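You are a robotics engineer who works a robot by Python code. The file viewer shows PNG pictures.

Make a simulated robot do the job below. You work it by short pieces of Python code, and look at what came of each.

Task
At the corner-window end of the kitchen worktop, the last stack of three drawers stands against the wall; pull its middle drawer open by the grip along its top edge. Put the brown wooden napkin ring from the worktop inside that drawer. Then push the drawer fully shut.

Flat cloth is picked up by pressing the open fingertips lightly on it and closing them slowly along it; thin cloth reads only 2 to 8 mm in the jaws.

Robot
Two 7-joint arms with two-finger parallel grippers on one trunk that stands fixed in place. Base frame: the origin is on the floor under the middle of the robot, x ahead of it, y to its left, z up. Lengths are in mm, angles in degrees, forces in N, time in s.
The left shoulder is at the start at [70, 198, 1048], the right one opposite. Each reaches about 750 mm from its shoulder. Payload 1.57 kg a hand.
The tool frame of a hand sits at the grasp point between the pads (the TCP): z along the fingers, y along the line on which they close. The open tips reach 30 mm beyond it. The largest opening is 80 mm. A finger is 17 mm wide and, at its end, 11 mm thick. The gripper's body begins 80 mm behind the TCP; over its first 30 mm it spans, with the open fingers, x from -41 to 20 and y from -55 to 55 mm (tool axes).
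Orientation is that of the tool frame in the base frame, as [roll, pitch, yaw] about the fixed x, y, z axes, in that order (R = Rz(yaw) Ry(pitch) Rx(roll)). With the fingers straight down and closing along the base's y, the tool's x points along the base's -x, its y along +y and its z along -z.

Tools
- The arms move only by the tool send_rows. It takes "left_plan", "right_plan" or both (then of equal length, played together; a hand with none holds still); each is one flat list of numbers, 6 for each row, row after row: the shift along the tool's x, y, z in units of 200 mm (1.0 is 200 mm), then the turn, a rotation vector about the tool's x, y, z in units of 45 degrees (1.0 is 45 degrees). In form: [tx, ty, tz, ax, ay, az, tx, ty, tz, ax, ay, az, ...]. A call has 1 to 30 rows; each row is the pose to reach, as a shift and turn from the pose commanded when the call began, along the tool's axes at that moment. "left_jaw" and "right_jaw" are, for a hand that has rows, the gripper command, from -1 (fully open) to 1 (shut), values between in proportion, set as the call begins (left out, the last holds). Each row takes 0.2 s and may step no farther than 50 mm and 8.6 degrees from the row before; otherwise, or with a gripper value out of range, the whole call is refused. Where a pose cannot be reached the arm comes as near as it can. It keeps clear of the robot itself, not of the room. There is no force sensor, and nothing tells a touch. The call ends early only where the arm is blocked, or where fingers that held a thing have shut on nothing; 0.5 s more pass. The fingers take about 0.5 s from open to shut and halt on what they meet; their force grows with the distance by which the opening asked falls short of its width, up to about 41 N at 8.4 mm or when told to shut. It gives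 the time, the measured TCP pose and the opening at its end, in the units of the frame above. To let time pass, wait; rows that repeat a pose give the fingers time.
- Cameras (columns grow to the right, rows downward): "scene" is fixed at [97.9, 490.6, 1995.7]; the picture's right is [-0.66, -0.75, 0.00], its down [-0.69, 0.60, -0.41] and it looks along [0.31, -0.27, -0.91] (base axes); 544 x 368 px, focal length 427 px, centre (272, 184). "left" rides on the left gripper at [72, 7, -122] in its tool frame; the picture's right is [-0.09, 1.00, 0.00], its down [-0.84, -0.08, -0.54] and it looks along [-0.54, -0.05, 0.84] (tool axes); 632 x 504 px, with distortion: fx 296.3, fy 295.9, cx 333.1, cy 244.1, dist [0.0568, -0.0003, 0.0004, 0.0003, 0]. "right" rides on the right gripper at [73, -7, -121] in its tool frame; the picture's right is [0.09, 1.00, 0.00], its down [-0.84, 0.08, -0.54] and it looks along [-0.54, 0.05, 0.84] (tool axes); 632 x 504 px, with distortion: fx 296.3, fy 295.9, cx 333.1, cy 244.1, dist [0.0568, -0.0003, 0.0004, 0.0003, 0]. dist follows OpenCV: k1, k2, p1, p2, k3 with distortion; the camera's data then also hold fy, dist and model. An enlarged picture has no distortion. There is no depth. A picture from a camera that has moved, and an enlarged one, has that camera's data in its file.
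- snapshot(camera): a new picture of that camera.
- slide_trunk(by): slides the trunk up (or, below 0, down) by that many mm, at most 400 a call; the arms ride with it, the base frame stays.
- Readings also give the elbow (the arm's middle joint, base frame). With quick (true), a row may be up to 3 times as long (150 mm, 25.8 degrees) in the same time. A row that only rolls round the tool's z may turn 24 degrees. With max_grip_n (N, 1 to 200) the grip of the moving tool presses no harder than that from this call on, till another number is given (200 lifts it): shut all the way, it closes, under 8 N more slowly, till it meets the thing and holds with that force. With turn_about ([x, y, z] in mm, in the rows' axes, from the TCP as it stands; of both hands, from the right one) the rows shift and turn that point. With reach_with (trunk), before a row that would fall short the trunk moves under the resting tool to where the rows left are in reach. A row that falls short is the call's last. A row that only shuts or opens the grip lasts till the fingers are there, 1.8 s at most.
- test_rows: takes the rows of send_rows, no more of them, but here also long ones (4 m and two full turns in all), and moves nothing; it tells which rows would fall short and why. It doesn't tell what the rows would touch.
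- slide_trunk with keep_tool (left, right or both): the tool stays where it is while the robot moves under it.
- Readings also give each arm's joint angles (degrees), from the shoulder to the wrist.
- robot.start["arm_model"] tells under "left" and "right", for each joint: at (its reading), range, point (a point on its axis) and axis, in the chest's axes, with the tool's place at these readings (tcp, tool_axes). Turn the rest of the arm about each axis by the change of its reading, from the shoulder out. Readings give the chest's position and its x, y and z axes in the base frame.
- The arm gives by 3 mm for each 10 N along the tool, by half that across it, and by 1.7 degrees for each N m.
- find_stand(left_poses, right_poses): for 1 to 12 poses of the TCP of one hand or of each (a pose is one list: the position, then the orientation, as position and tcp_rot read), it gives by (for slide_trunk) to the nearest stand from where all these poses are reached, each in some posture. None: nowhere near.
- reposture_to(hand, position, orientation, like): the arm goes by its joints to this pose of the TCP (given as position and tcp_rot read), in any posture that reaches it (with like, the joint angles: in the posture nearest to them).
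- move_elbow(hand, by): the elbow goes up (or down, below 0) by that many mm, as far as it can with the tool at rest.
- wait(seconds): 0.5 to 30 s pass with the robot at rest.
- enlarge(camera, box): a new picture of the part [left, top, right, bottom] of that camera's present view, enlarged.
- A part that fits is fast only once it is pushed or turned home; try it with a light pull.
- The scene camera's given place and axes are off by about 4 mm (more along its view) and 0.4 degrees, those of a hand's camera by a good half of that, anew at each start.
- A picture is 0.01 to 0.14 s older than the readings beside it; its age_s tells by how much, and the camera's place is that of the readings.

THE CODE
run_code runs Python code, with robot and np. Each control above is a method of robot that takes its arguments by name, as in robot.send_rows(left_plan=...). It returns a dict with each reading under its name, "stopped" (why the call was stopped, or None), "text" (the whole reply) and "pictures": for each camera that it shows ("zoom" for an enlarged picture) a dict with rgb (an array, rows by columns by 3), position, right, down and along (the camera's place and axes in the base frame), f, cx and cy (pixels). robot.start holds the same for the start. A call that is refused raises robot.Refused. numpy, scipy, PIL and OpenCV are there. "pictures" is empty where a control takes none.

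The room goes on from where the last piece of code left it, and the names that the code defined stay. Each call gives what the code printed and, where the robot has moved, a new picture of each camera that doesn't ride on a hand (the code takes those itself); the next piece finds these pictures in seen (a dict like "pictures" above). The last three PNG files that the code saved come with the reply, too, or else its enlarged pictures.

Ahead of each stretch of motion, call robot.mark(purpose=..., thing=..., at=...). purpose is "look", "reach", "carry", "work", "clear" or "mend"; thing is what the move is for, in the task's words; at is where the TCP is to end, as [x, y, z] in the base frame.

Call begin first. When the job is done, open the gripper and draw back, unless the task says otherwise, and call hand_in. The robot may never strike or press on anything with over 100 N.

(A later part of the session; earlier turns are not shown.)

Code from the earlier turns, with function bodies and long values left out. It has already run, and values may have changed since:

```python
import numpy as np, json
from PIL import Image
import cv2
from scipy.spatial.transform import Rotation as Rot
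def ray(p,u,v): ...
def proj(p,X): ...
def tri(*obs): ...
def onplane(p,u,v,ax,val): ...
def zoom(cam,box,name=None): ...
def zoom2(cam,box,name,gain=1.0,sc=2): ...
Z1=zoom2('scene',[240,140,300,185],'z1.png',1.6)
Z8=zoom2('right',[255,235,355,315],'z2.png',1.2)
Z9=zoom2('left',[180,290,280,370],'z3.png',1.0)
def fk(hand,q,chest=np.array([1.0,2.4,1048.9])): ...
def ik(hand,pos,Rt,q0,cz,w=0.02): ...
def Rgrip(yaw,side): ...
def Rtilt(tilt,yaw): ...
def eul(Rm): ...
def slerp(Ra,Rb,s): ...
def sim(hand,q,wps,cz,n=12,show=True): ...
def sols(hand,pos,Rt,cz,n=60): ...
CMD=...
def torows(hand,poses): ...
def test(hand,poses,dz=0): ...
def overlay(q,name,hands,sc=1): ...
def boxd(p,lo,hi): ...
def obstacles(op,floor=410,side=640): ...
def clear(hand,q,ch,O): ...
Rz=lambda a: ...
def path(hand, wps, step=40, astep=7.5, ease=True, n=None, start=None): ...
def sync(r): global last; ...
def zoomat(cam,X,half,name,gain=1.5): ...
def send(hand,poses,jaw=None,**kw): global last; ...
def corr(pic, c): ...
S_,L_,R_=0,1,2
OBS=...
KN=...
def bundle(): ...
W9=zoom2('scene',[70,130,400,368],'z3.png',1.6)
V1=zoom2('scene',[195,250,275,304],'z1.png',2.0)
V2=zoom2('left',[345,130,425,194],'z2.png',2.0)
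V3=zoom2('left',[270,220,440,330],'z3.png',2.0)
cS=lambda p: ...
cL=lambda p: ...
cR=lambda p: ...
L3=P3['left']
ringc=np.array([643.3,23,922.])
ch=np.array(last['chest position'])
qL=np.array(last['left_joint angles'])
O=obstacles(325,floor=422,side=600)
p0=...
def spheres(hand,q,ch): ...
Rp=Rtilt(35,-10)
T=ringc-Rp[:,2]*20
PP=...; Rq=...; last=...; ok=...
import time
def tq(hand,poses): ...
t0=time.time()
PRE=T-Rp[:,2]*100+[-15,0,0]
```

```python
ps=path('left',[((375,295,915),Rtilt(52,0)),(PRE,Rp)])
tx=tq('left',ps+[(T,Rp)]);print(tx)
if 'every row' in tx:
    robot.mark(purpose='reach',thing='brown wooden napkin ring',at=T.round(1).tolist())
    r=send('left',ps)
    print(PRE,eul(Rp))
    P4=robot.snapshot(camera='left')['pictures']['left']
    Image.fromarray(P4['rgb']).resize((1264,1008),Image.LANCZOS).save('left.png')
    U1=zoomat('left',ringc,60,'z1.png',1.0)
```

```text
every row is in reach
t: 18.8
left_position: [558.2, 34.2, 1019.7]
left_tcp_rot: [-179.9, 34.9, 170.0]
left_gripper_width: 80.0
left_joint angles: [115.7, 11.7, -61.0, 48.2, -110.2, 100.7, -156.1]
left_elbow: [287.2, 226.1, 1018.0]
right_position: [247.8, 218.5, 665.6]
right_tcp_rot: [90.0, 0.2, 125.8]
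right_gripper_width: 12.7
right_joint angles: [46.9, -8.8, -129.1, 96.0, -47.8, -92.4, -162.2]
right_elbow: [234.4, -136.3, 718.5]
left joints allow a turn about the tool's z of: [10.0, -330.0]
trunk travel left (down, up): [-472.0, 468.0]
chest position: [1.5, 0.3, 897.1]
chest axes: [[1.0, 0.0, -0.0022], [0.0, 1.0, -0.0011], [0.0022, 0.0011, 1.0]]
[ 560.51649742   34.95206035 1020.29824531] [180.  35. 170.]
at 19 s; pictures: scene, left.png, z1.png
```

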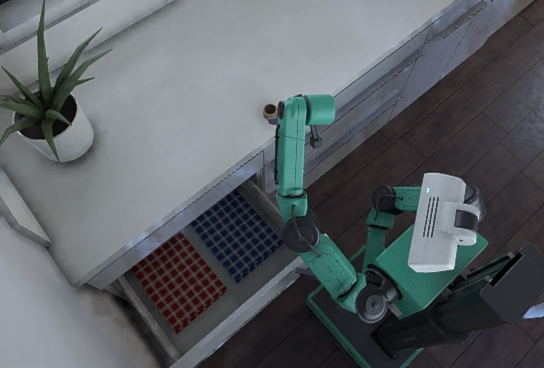

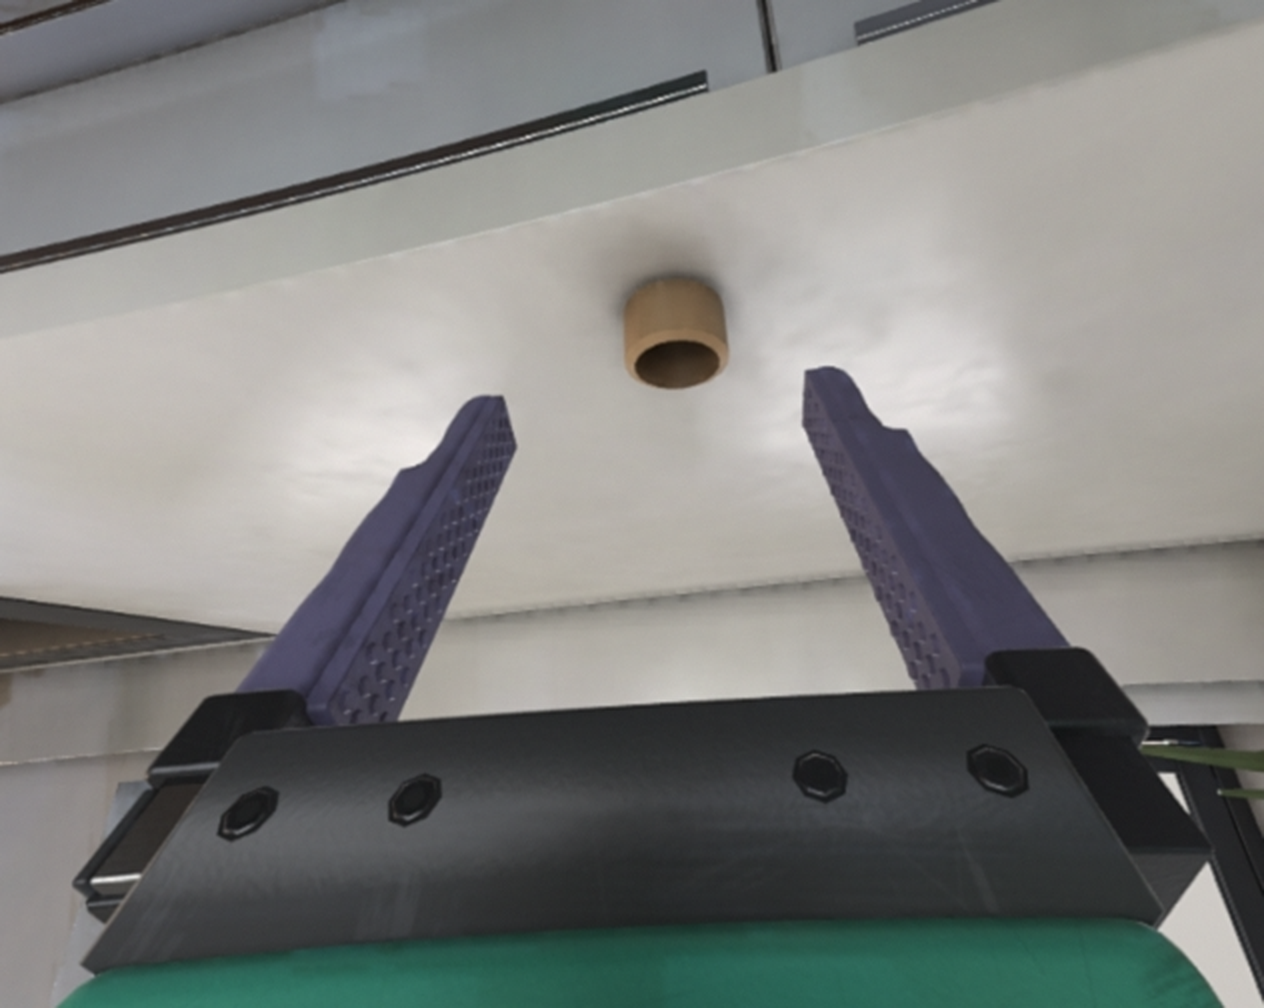

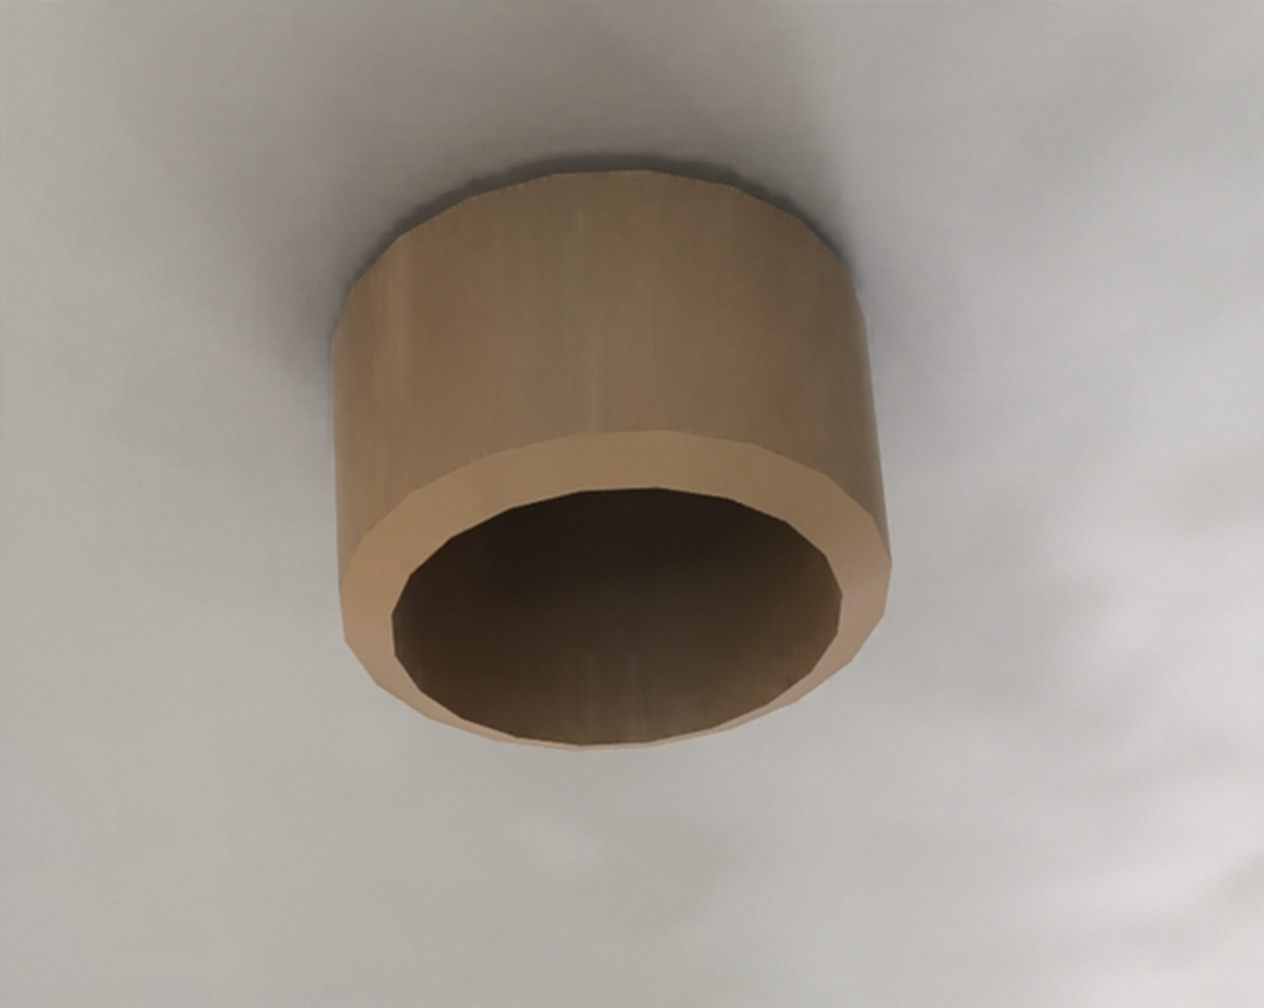

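```python
pl=np.array(last['left_position']);Rl=Rot.from_euler('xyz',last['left_tcp_rot'],degrees=True).as_matrix()
rim=[(392,618),(406,578),(440,545),(497,514),(580,493),(655,488),(730,499),(787,521),(826,556),(843,598),(837,635),(810,670),(775,700),(720,724),(650,741),(585,745),(515,738),(462,718),(420,690),(395,655)]
def circ(pic,pts,z):
    X=np.array([onplane(pic,u,v,2,z)[:2] for u,v in pts]);s=np.linalg.lstsq(np.c_[2*X,np.ones(len(X))],(X**2).sum(1),rcond=None)[0]
    return s[:2],np.sqrt(s[2]+s[:2]@s[:2])
c,rad=circ(cL(U1),rim,936);uc=proj(cL(U1),[*c,936]);print(c,rad,uc)
OBS['ring']=OBS['ring'][:2]+[(U1,L_,*uc)]
OBS['H']=OBS['H'][:3]+[(P4,L_,855/2-.25,21/2-.25)]
OBS['I']=[(Z8,R_,847,67),(Z9,L_,529,252),(P4,L_,707/2-.25,70/2-.25),(Z1,S_,628,29)]
OBS['blue']=[(V1,S_,552,415),(V2,L_,489,546)]
OBS['red']=[(V1,S_,436,522),(V2,L_,765,505)]
KN=KN[:5]+[(pl+Rl@[8.5,-40.6,30],P4,L_,503/2-.25,396/2-.25),(pl+Rl@[8.5,40.6,30],P4,L_,806/2-.25,370/2-.25),(pl+Rl@[-8.5,-40.6,30],P4,L_,516/2-.25,447/2-.25),(pl+Rl@[-8.5,40.6,30],P4,L_,803/2-.25,423/2-.25)]
CC,XX=bundle()
c,rad=circ(cL(U1),rim,XX['ring'][2]);print(c,rad)
print('front lower chamfer edge',onplane(cL(U1),600,171,0,c[0]-21.5),'upper',onplane(cL(U1),620,431,0,c[0]-21.5))
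print('inner bottom',onplane(cR(Z8),580,745,0,c[0]+17.7))
print('worktop edge',onplane(cL(P4),640/2,194/2,0,587),onplane(cR(Z8),600,262,0,587))
```

```text
[645.39322263  23.86556669] 18.380504006359253 [616.42519684 625.20230062]
rms 0.5705399886423711
[[-0.25 -0.72 -3.98 -0.06  0.05 -0.44]
 [ 4.03  0.12  2.49 -0.31 -0.02 -0.18]
 [-2.28  0.15  0.16 -0.21  0.16 -0.05]]
A [585.5 105.2 671.6]
B [585.5 105.1 658.8]
C [611.9 104.8 669.9]
D [585.4  53.9 671.5]
E [586.   53.4 658.5]
F [585.3 703.2 671.8]
G [585.3 703.4 660. ]
H [586.  105.4 851.8]
ring [643.4  24.2 936.3]
I [585.6  53.8 853.2]
blue [421.4 381.5 421.3]
red [419.7 422.9 418.8]
[643.36031506  24.35741969] 17.996880867776046
front lower chamfer edge [621.9  29.7 910.3] upper [621.9  29.8 934.4]
inner bottom [661.1  24.8 908.9]
worktop edge [587.   26.3 901.8] [587.   23.9 901.5]
at 19 s; pictures: none, as the robot has not moved
```

```python
ringc=np.array([643.4,24.3,922.4]);T=ringc-Rp[:,2]*23.5
r=robot.snapshot(camera='left');print({k:r[k] for k in r if k.startswith('left_p')})
ps=path('left',[(T-Rp[:,2]*45,Rp),(T+[1,0.3,0.3],Rp)],step=32)
print(len(ps),tq('left',ps+[((620,30,985),Rp),((500,200,960),Rtilt(35,5)),((500,300,800),Rtilt(35,25)),((530,320,620),Rtilt(35,38)),((550,310,455),Rtilt(35,40))]))
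robot.mark(purpose='reach',thing='brown wooden napkin ring',at=T.round(1).tolist())
r=send('left',ps);print(T)
U2=zoomat('left',ringc,120,'z1.png',1.0)
U3=zoomat('scene',ringc,30,'z2.png',1.0)
```

```text
{}
5 every row is in reach
t: 20.3
left_position: [629.5, 23.6, 943.2]
left_tcp_rot: [180.0, 34.8, 169.9]
left_gripper_width: 80.0
left_joint angles: [108.1, 5.6, -64.4, 35.4, -113.6, 87.3, -162.3]
left_elbow: [302.7, 198.0, 986.2]
right_position: [247.8, 218.4, 665.6]
right_tcp_rot: [90.0, 0.2, 126.0]
right_gripper_width: 12.7
right_joint angles: [47.0, -8.7, -129.1, 96.1, -47.8, -92.3, -162.2]
right_elbow: [234.4, -136.3, 718.5]
left joints allow a turn about the tool's z of: [10.0, -340.0]
trunk travel left (down, up): [-472.0, 468.0]
chest position: [1.7, 0.2, 897.1]
chest axes: [[1.0, 0.0, -0.0025], [0.0, 1.0, -0.0011], [0.0025, 0.0011, 1.0]]
[630.12573075  26.64061182 941.65007304]
at 20 s; pictures: scene, z1.png, z2.png
```

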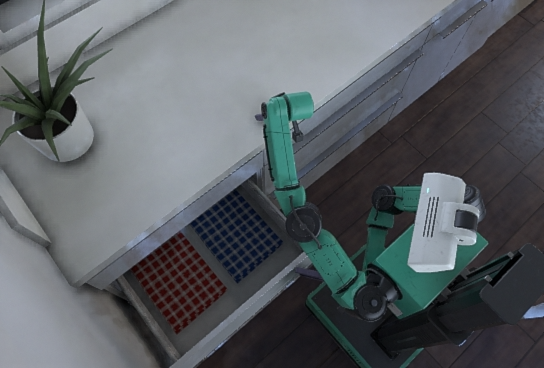

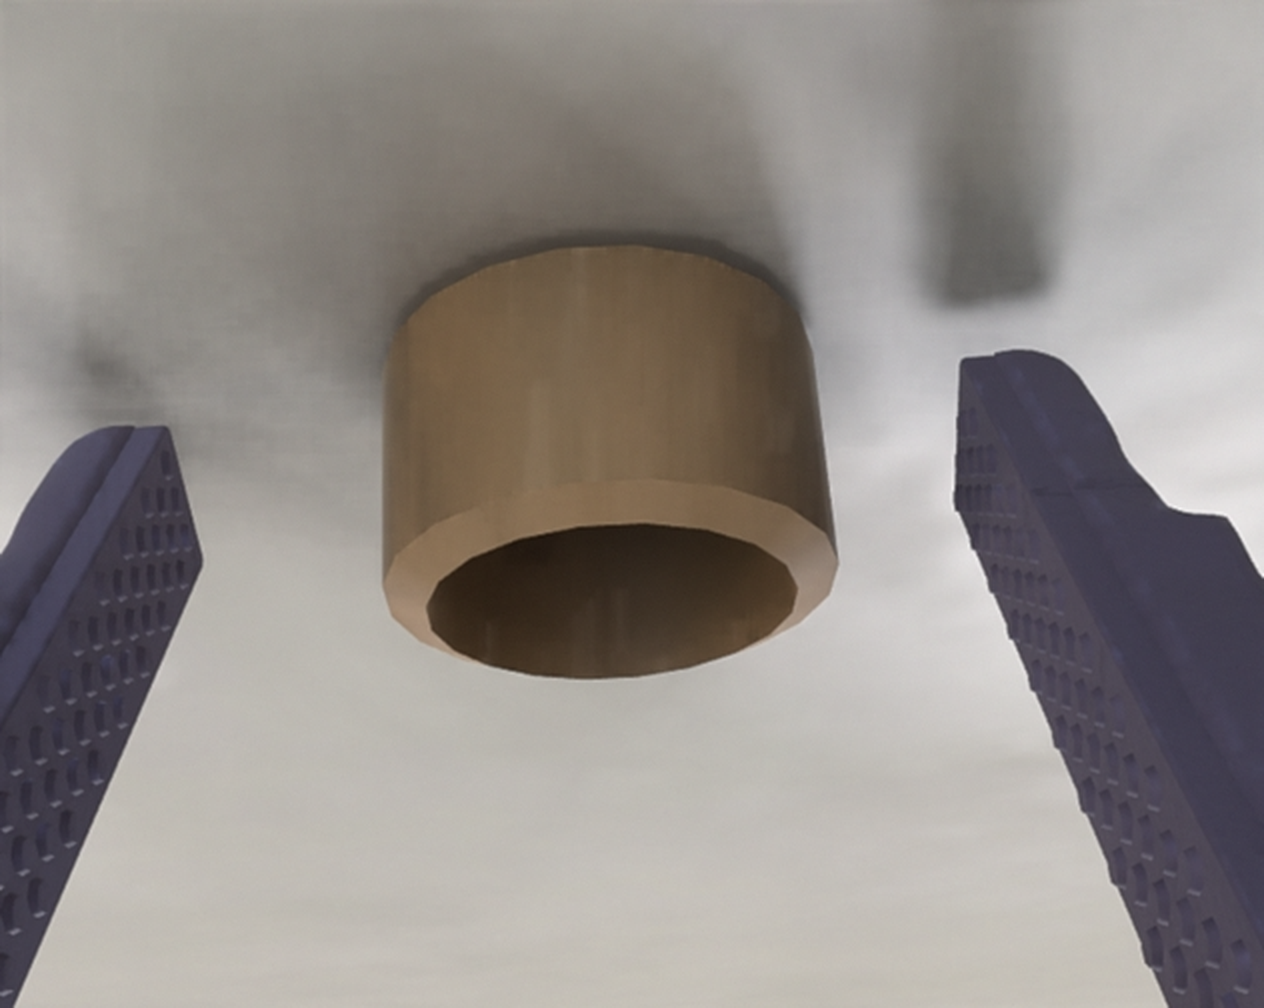

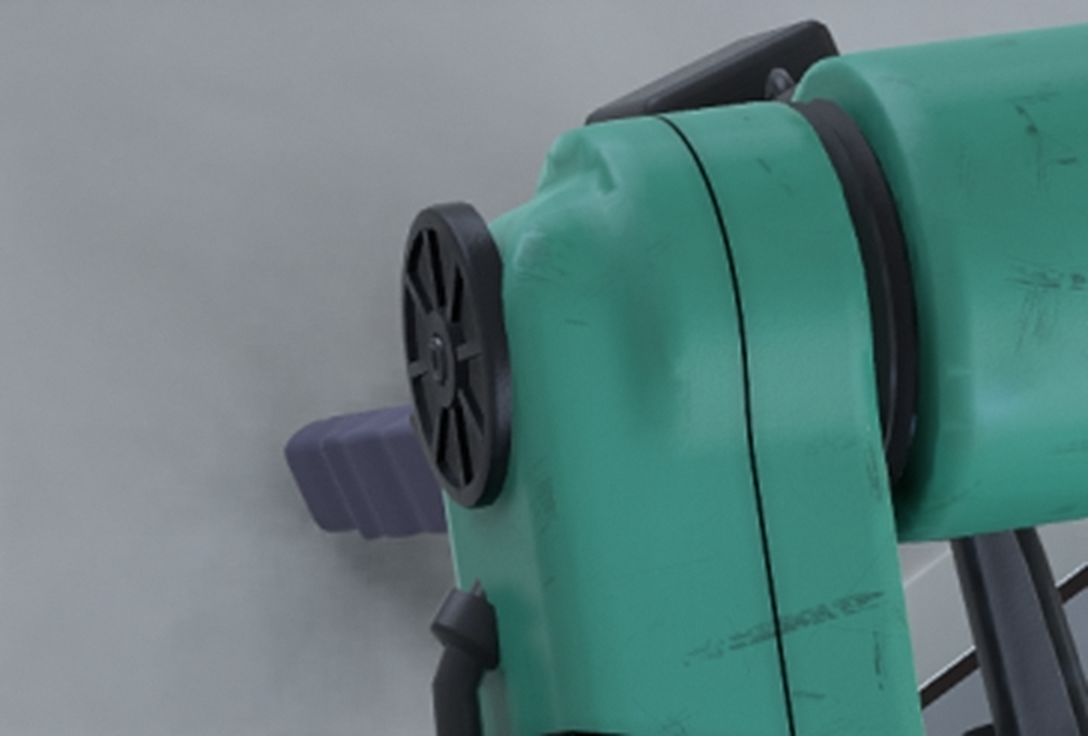

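```python
pl=np.array(last['left_position']);Rl=Rot.from_euler('xyz',last['left_tcp_rot'],degrees=True).as_matrix()
rim2=[(427,610),(440,582),(472,558),(520,538),(580,526),(640,523),(700,531),(750,547),(785,568),(797,592),(790,618),(765,640),(720,660),(660,674),(595,679),(535,675),(480,662),(445,643)]
c,rad=circ(cL(U2),rim2,936.3);print(c,rad,'ring in tool',Rl.T@(np.r_[c,922.4]-pl))
tgt=CMD['left'][0]+[0.8,3.2,-1.3]
r=send('left',[(tgt,Rp)],jaw=1.0,max_grip_n=20)
U4=zoomat('left',ringc,120,'z1.png',1.0)
```

```text
[641.88838207  25.59618166] 17.730262205305234 ring in tool [ 2.14323138  4.1377572  23.8407692 ]
t: 21.4
left_position: [630.5, 26.5, 940.5]
left_tcp_rot: [179.9, 34.8, 169.9]
left_gripper_width: 54.8
left_joint angles: [107.8, 6.3, -64.5, 35.9, -113.5, 87.2, -162.6]
left_elbow: [305.8, 202.8, 986.2]
right_position: [247.8, 218.4, 665.6]
right_tcp_rot: [90.0, 0.2, 126.0]
right_gripper_width: 12.7
right_joint angles: [47.0, -8.7, -129.1, 96.1, -47.9, -92.3, -162.2]
right_elbow: [234.4, -136.3, 718.5]
left joints allow a turn about the tool's z of: [10.0, -340.0]
trunk travel left (down, up): [-472.0, 468.0]
chest position: [1.7, 0.2, 897.1]
chest axes: [[1.0, 0.0, -0.0024], [0.0, 1.0, -0.0011], [0.0024, 0.0011, 1.0]]
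at 21 s; pictures: scene, z1.png
```

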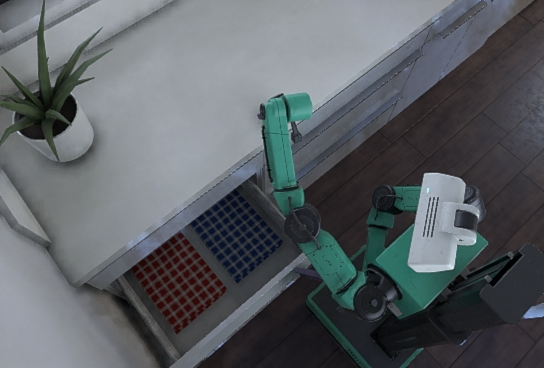

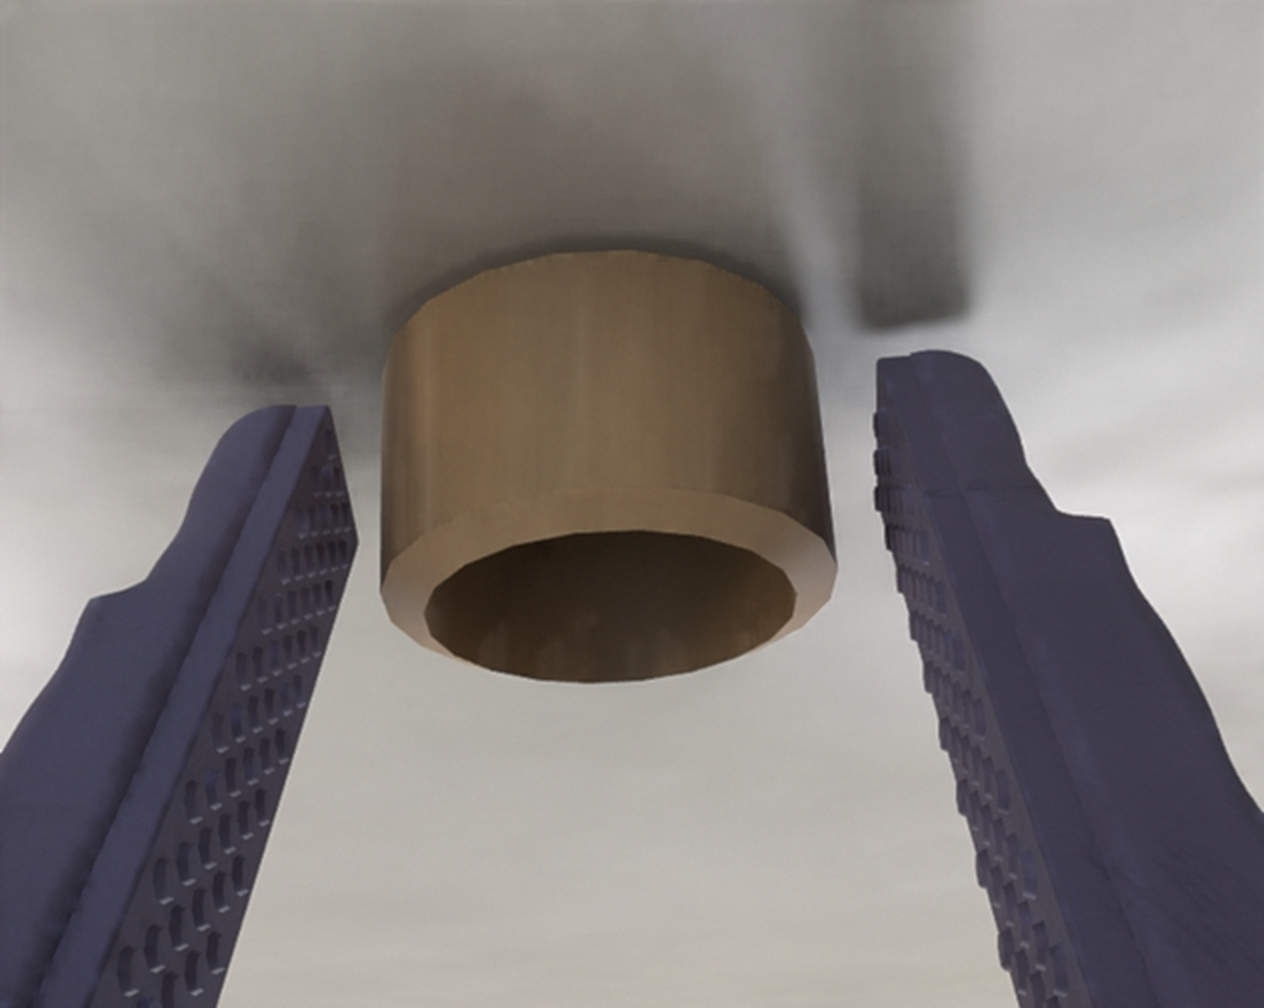

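```python
r=robot.wait(seconds=0.5);print(r['text']);last=r
U5=zoomat('left',ringc,120,'z1.png',1.0)
PICKZ=r['left_position'][2]
ch=np.array(r['chest position']);qL=np.array(r['left_joint angles'])
FZ=()
for yaw,place in ((40,(555,305,455)),(50,(545,310,455)),(55,(530,320,455))):
    print(yaw)
    w=[((612,32,978),Rp),((510,170,975),Rtilt(35,5)),((490,290,820),Rtilt(35,yaw*0.6)),((place[0]-22,place[1],620),Rtilt(35,yaw)),(place,Rtilt(35,yaw))]
    ps=path('left',w);q=qL
    for i,x in enumerate(ps):
        q,e=ik('left',x[0],x[1],q,ch[2])
        if i%2==0 or i==len(ps)-1: print(x[0].round(0),q.round(0),round(e,1),fk('left',q,ch)[2][3].round(0),clear('left',q,ch,O))
    print(len(ps),tq('left',ps))
```

```text
t: 22.4
left_position: [630.5, 26.5, 940.6]
left_tcp_rot: [179.8, 34.8, 169.8]
left_gripper_width: 43.0
left_joint angles: [107.8, 6.3, -64.6, 36.1, -113.6, 87.2, -162.5]
left_elbow: [305.8, 202.8, 986.2]
right_position: [247.8, 218.4, 665.6]
right_tcp_rot: [90.0, 0.2, 126.0]
right_gripper_width: 12.7
right_joint angles: [47.0, -8.7, -129.1, 96.1, -47.9, -92.3, -162.2]
right_elbow: [234.4, -136.3, 718.5]
trunk travel left (down, up): [-472.0, 468.0]
chest position: [1.7, 0.3, 897.1]
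chest axes: [[1.0, 0.0, -0.0025], [0.0, 1.0, -0.0011], [0.0025, 0.0011, 1.0]]
40
[625.  30. 955.] [ 109.    6.  -64.   35. -113.   88. -163.] 0.0 [303. 199. 992.] (107, 'body', 'worktop')
[ 583.   55. 1001.] [ 113.   13.  -63.   46. -111.   97. -158.] 0.0 [ 293.  230. 1008.] (157, 'body', 'worktop')
[538. 118. 997.] [ 111.   29.  -62.   68. -109.  104. -147.] 0.0 [279. 298. 994.] (171, 'body', 'worktop')
[504. 183. 967.] [ 107.   45.  -61.   86. -107.  107. -139.] 0.0 [252. 355. 968.] (162, 'body', 'worktop')
[487. 240. 916.] [ 101.   59.  -61.   98. -107.  104. -134.] 0.0 [215. 398. 939.] (134, 'body', 'worktop')
[486. 280. 848.] [  93.   69.  -65.  106. -111.   96. -128.] 0.0 [183. 421. 916.] (99, 'body', 'worktop')
[499. 300. 773.] [  85.   71.  -70.  107. -118.   89. -119.] 0.0 [178. 424. 898.] (76, 'body', 'worktop')
[516. 306. 697.] [  78.   66.  -75.  102. -127.   83. -109.] 0.0 [195. 414. 879.] (76, 'body', 'worktop')
[533. 305. 619.] [  71.   58.  -79.   92. -134.   76. -101.] 0.0 [217. 396. 853.] (56, 'body', 'top')
[545. 304. 541.] [  64.   51.  -82.   80. -140.   67.  -98.] 0.0 [234. 373. 824.] (55, 'body', 'top')
[553. 305. 471.] [  58.   42.  -83.   65. -144.   57.  -97.] 0.0 [246. 344. 794.] (37, 'elbow2', 'front')
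[555. 305. 455.] [  57.   39.  -84.   60. -144.   54.  -97.] 0.0 [249. 335. 787.] (28, 'elbow2', 'front')
22 every row is in reach
50
[625.  30. 955.] [ 109.    6.  -64.   35. -113.   88. -163.] 0.0 [303. 199. 992.] (107, 'body', 'worktop')
[ 583.   55. 1001.] [ 113.   13.  -63.   46. -111.   97. -158.] 0.0 [ 293.  230. 1008.] (157, 'body', 'worktop')
[538. 118. 997.] [ 111.   29.  -62.   68. -109.  104. -147.] 0.0 [279. 298. 994.] (171, 'body', 'worktop')
[505. 182. 967.] [ 107.   44.  -61.   86. -107.  107. -139.] 0.0 [253. 355. 969.] (162, 'body', 'worktop')
[487. 239. 916.] [ 101.   58.  -62.   98. -108.  105. -132.] 0.0 [218. 396. 940.] (132, 'body', 'worktop')
[487. 279. 849.] [  94.   66.  -65.  105. -113.  100. -123.] 0.0 [192. 416. 918.] (94, 'body', 'worktop')
[496. 301. 774.] [  86.   68.  -71.  106. -121.   94. -112.] 0.0 [189. 418. 899.] (70, 'body', 'worktop')
[510. 309. 697.] [  79.   63.  -76.  100. -129.   89. -100.] 0.0 [205. 408. 878.] (73, 'body', 'worktop')
[523. 310. 619.] [  72.   56.  -80.   91. -135.   83.  -92.] 0.0 [225. 390. 852.] (55, 'body', 'top')
[534. 310. 541.] [  65.   49.  -82.   79. -140.   73.  -89.] 0.0 [240. 367. 823.] (55, 'body', 'top')
[543. 310. 471.] [  59.   40.  -84.   63. -144.   63.  -88.] 0.0 [251. 336. 793.] (37, 'elbow2', 'front')
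[545. 310. 455.] [  58.   37.  -84.   59. -145.   61.  -88.] 0.0 [254. 327. 785.] (28, 'elbow2', 'front')
22 every row is in reach
55
[625.  30. 955.] [ 109.    6.  -64.   35. -113.   88. -163.] 0.0 [303. 198. 992.] (107, 'body', 'worktop')
[ 584.   55. 1001.] [ 113.   13.  -63.   46. -111.   97. -158.] 0.0 [ 293.  230. 1008.] (157, 'body', 'worktop')
[538. 118. 997.] [ 111.   29.  -62.   68. -109.  104. -148.] 0.0 [279. 298. 993.] (171, 'body', 'worktop')
[505. 182. 968.] [ 107.   44.  -61.   85. -107.  107. -139.] 0.0 [253. 354. 969.] (162, 'body', 'worktop')
[489. 239. 916.] [ 101.   57.  -62.   98. -109.  106. -131.] 0.0 [221. 394. 941.] (131, 'body', 'worktop')
[488. 279. 849.] [  94.   65.  -66.  104. -114.  101. -121.] 0.0 [197. 413. 919.] (91, 'body', 'worktop')
[493. 303. 774.] [  86.   67.  -71.  105. -121.   96. -108.] 0.0 [193. 416. 900.] (69, 'body', 'worktop')
[500. 315. 697.] [  79.   64.  -76.  101. -129.   92.  -96.] 0.0 [204. 409. 879.] (77, 'body', 'worktop')
[508. 320. 619.] [  72.   58.  -80.   93. -135.   86.  -87.] 0.0 [220. 394. 854.] (64, 'body', 'top')
[518. 321. 541.] [  65.   51.  -83.   81. -140.   76.  -84.] 0.0 [234. 373. 825.] (65, 'body', 'top')
[528. 320. 471.] [  59.   42.  -84.   66. -144.   66.  -83.] 0.0 [247. 343. 794.] (37, 'elbow2', 'front')
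[530. 320. 455.] [  57.   39.  -84.   61. -144.   64.  -83.] 0.0 [250. 333. 787.] (28, 'elbow2', 'front')
22 every row is in reach
at 22 s; pictures: scene, z1.png
```

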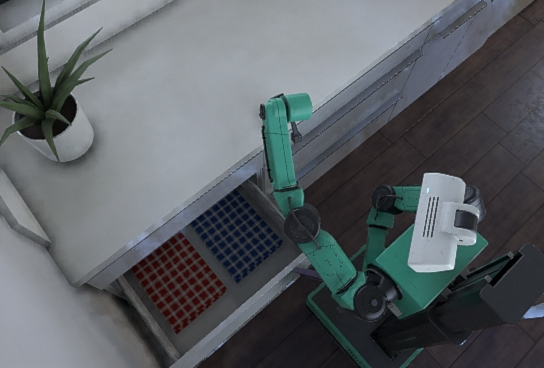

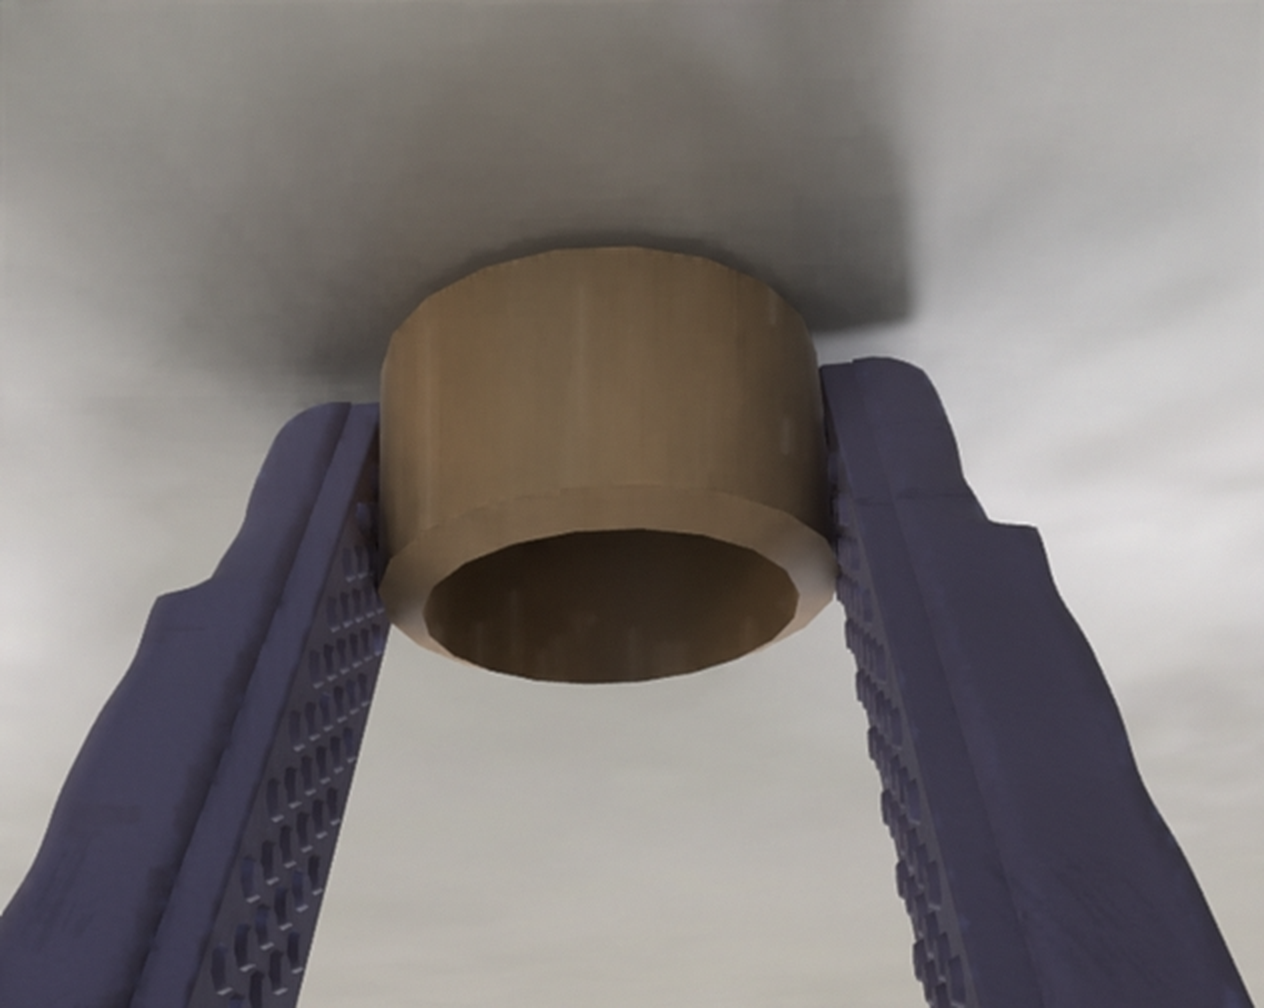

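```python
Rpl=Rtilt(35,40);PL=np.array([565,290,455.])
w=[((614,32,978),Rp),((510,165,975),Rtilt(35,5)),((490,275,820),Rtilt(35,24)),((530,290,630),Rpl),((545,290,560),Rpl)]
ps=path('left',w,step=42);q=qL;cl=[]
for x in ps+[(PL,Rpl)]:
    q,e=ik('left',x[0],x[1],q,ch[2]);cl.append(clear('left',q,ch,O))
print(min(cl[:-1]),cl[-1],q.round(0))
tx=tq('left',ps+[(PL,Rpl)]);print(len(ps),tx)
if 'every row' in tx:
    robot.mark(purpose='carry',thing='brown wooden napkin ring, into the middle drawer',at=PL.tolist())
    r=send('left',ps)
    P5=robot.snapshot(camera='left')['pictures']['left']
    Image.fromarray(np.clip(P5['rgb']*1.3,0,255).astype(np.uint8)).resize((1264,1008),Image.LANCZOS).save('left.png')
    Q1=zoom2('scene',[150,150,400,340],'z1.png',1.6)
    PR=robot.snapshot(camera='right')['pictures']['right']
    Image.fromarray(np.clip(PR['rgb']*1.5,0,255).astype(np.uint8)).resize((1264,1008),Image.LANCZOS).save('right.png')
```

```text
(48, 'body', 'top') (27, 'elbow2', 'front') [  58.   36.  -83.   57. -144.   55.  -98.]
19 every row is in reach
t: 27.3
left_position: [543.3, 291.8, 559.6]
left_tcp_rot: [180.0, 35.1, -140.0]
left_gripper_width: 43.0
left_joint angles: [72.5, 51.2, -90.2, 83.9, -136.2, 68.7, -94.3]
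left_elbow: [239.9, 377.6, 844.7]
right_position: [247.8, 218.4, 665.6]
right_tcp_rot: [89.9, 0.1, 126.0]
right_gripper_width: 12.7
right_joint angles: [47.1, -8.5, -129.1, 96.3, -47.9, -92.2, -162.1]
right_elbow: [235.8, -139.9, 720.9]
left joints allow a turn about the tool's z of: [80.0, -290.0]
trunk travel left (down, up): [-472.0, 468.0]
chest position: [1.5, 0.7, 897.0]
chest axes: [[1.0, 0.0, -0.0022], [0.0, 1.0, -0.0016], [0.0022, 0.0016, 1.0]]
at 27 s; pictures: scene, left.png, z1.png, right.png
```

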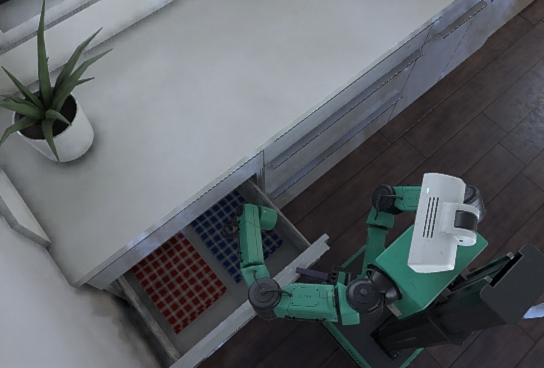

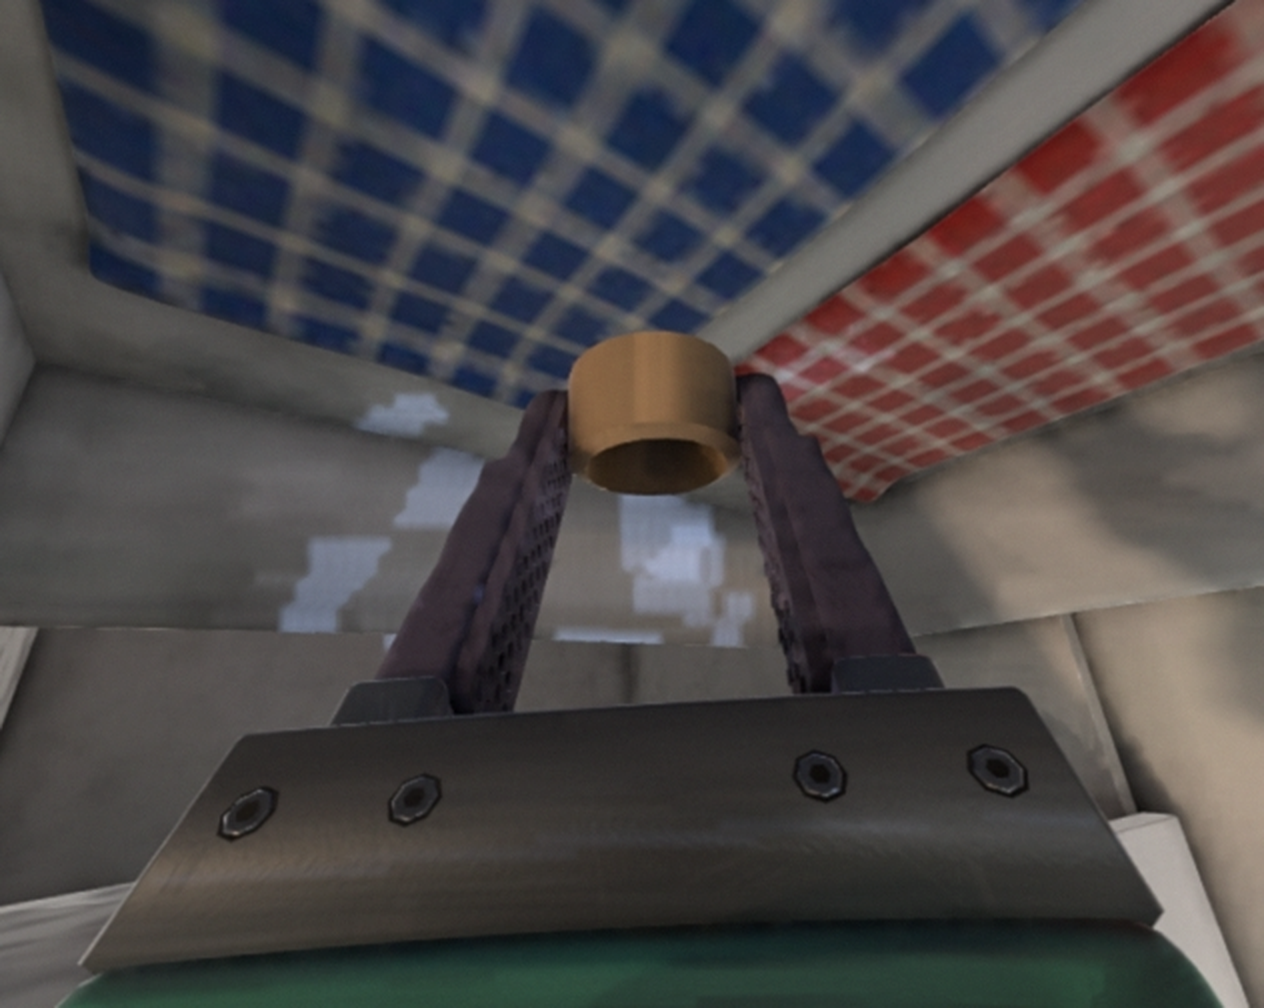

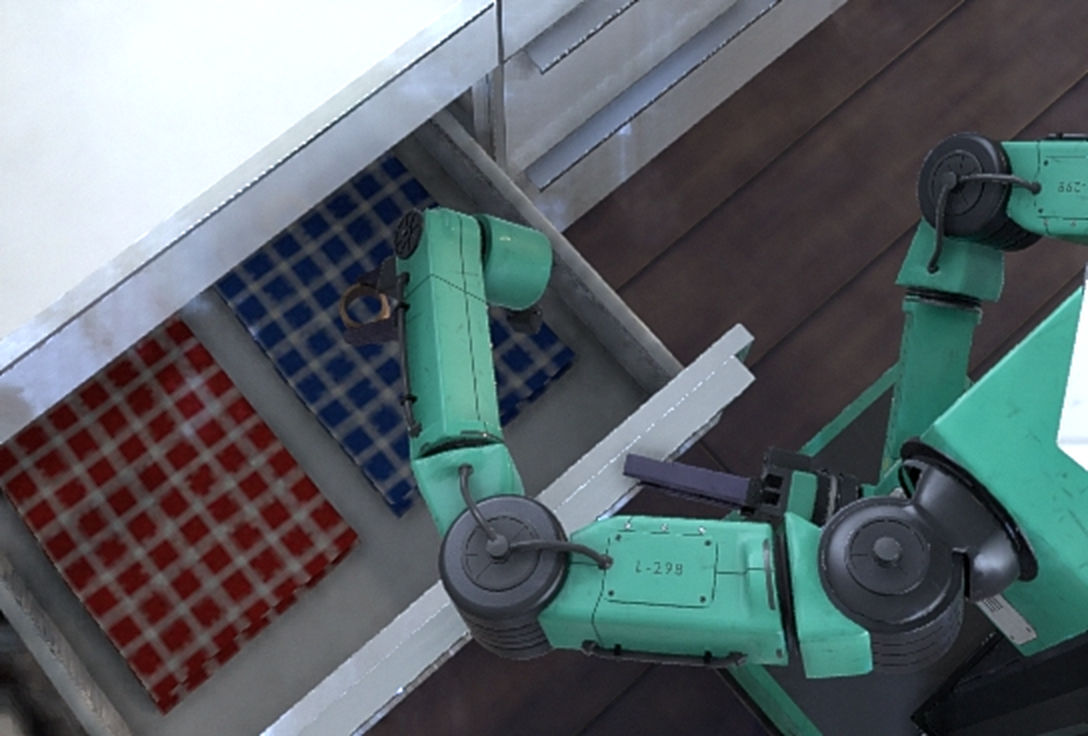

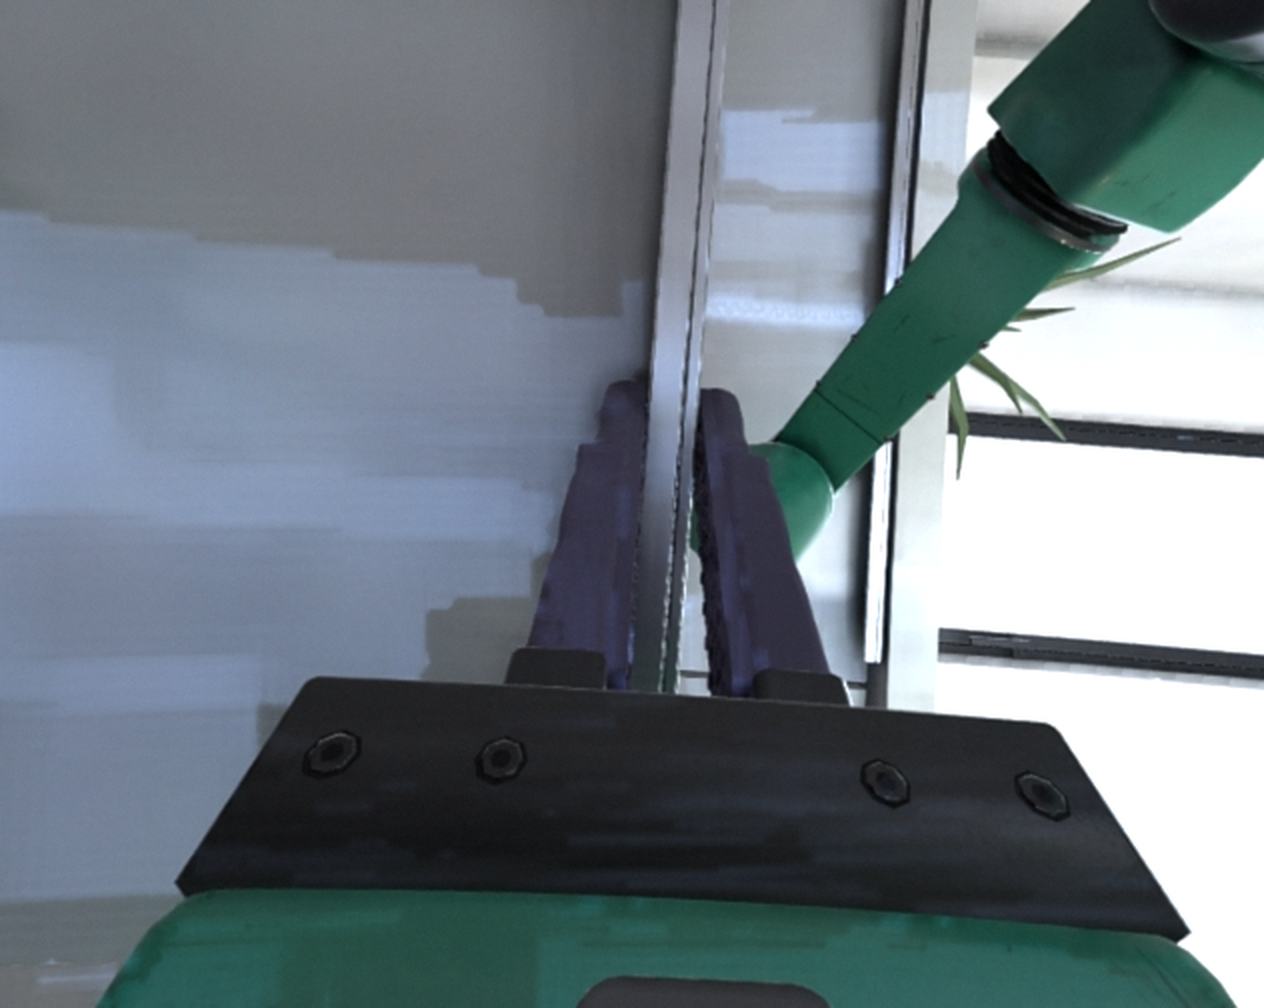

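```python
def projv(p,X):
    d=X-p['position'];z=d@p['along'];x=d@p['right']/z;y=d@p['down']/z
    if p.get('dist') is not None:
        k1,k2,p1,p2,k3=p['dist'];r2=x*x+y*y;s=1+k1*r2+k2*r2*r2
        x,y=x*s+2*p1*x*y+p2*(r2+2*x*x),y*s+p1*(r2+2*y*y)+2*p2*x*y
    return p['cx']+p['f']*x,p['cy']+p.get('fy',p['f'])*y
def warp(p,z,xr,yr,sc=1):
    gx,gy=np.meshgrid(np.arange(*xr,1.0),np.arange(*yr,1.0));u,v=projv(p,np.dstack([gx,gy,np.full_like(gx,z)]))
    if sc!=1: u=(u+.5)/sc-.5;v=(v+.5)/sc-.5
    im=cv2.remap(p['rgb'][...,0].astype(np.float32),u.astype(np.float32),v.astype(np.float32),cv2.INTER_LINEAR)
    return im-cv2.GaussianBlur(im,(0,0),15)
def sweep(a,sa,b,sb,xr,yr,zs=np.arange(405,435,0.5)):
    s=[np.corrcoef(warp(a,z,xr,yr,sa).ravel(),warp(b,z,xr,yr,sb).ravel())[0,1] for z in zs];return zs[int(np.argmax(s))],round(max(s),2)
for xr,yr in (((620,700),(170,260)),((620,700),(260,360))):
    print('V3',sweep(cL(V3),2,cL(P5),1,xr,yr),'L3',sweep(cL(L3),1,cL(P5),1,xr,yr))
print(sweep(cL(L3),1,cL(P5),1,(550,620),(270,340)),sweep(cS(W9),2,cL(P5),1,(550,620),(270,340)))
print('far corner',tri((cL(V3),219,518),(cL(P5),91/2-.25,274/2-.25)),'floor corner',tri((cL(V3),187,693),(cL(P5),36/2-.25,362/2-.25)))
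ch=np.array(last['chest position']);qL=np.array(last['left_joint angles'])
tcp,Rm,pts,axs=fk('left',qL,ch)
o,dd=ray(cR(PR),988/2,110/2)
c5=pts[4]+axs[4]*8;t=((c5-o)@axs[4])/(dd@axs[4]);print('model tcp',tcp.round(1),'p5',pts[4].round(0),'miss dist of corner ray from p5',np.linalg.norm(np.cross(dd,c5-o)))
for PLx in ((565,290,453),(555,290,453),(575,280,453)):
    q=sim('left',qL,[(PLx,Rpl)],ch[2]);print(clear('left',q,ch,O),boxd(fk('left',q,ch)[2][4],*O['front']))
```

```text
V3 (np.float64(433.0), np.float64(0.96)) L3 (np.float64(434.5), np.float64(0.93))
V3 (np.float64(432.0), np.float64(0.84)) L3 (np.float64(434.5), np.float64(0.82))
(np.float64(434.5), np.float64(0.98)) (np.float64(426.5), np.float64(0.9))
far corner (array([733.8, 151.8, 431.2]), [0.3, 0.3]) floor corner (array([827.2, 124.3, 429.7]), [0.9, 0.9])
model tcp [542.8 289.5 562.6] p5 [327. 349. 817.] miss dist of corner ray from p5 42.65045175912942
[565. 290. 453.] q [  62.   35.  -91.   55. -140.   53.  -95.] err 0.0 0.0 elbow [263. 319. 793.] wrist [473. 213. 625.]
(37, 'elbow2', 'front') 85.94910403324339
[555. 290. 453.] q [  62.   37.  -92.   59. -141.   54.  -93.] err 0.0 0.0 elbow [259. 328. 795.] wrist [463. 213. 625.]
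(37, 'elbow2', 'front') 84.13493677422136
[575. 280. 453.] q [  62.   31.  -90.   51. -140.   52.  -96.] err 0.0 0.0 elbow [270. 306. 790.] wrist [483. 203. 625.]
(38, 'elbow2', 'front') 88.4853248861532
at 27 s; pictures: none, as the robot has not moved
```

```python
zs=np.arange(415,455,0.5)
for xr,yr in (((620,700),(170,260)),((620,700),(260,360)),((550,620),(270,340)),((560,620),(200,270)),((530,580),(310,370)),((520,600),(440,470)),((460,520),(520,620))):
    print(xr,yr,'V3',sweep(cL(V3),2,cL(P5),1,xr,yr,zs) if xr[0]>600 else '','L3',sweep(cL(L3),1,cL(P5),1,xr,yr,zs),'raw',sweep(L3,1,P5,1,xr,yr,zs),'scene',sweep(cS(W9),2,cL(P5),1,xr,yr,zs))
Image.fromarray(np.clip(np.hstack([warp(cL(L3),434,(520,740),(150,400)),warp(cL(P5),434,(520,740),(150,400))])*3+128,0,255).astype(np.uint8)).resize((1320,750)).save('z1.png')
Q2=zoomat('left',np.array(last['left_position'])+Rpl[:,2]*22,120,'z2.png',1.4)
```

```text
(620, 700) (170, 260) V3 (np.float64(433.0), np.float64(0.96)) L3 (np.float64(435.0), np.float64(0.94)) raw (np.float64(441.5), np.float64(0.94)) scene (np.float64(426.0), np.float64(0.98))
(620, 700) (260, 360) V3 (np.float64(432.0), np.float64(0.84)) L3 (np.float64(434.5), np.float64(0.82)) raw (np.float64(435.0), np.float64(0.6)) scene (np.float64(427.5), np.float64(0.82))
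(550, 620) (270, 340) V3  L3 (np.float64(435.0), np.float64(0.98)) raw (np.float64(433.0), np.float64(0.66)) scene (np.float64(426.5), np.float64(0.9))
(560, 620) (200, 270) V3  L3 (np.float64(441.0), np.float64(0.88)) raw (np.float64(444.5), np.float64(0.77)) scene (np.float64(424.5), np.float64(0.83))
(530, 580) (310, 370) V3  L3 (np.float64(434.5), np.float64(0.96)) raw (np.float64(434.0), np.float64(0.54)) scene (np.float64(428.5), np.float64(0.86))
(520, 600) (440, 470) V3  L3 (np.float64(415.0), np.float64(0.56)) raw (np.float64(454.5), np.float64(0.24)) scene (np.float64(429.0), np.float64(0.71))
(460, 520) (520, 620) V3  L3 (np.float64(429.5), np.float64(0.44)) raw (np.float64(415.0), np.float64(0.18)) scene (np.float64(428.5), np.float64(0.47))
at 27 s; pictures: z1.png, z2.png
```

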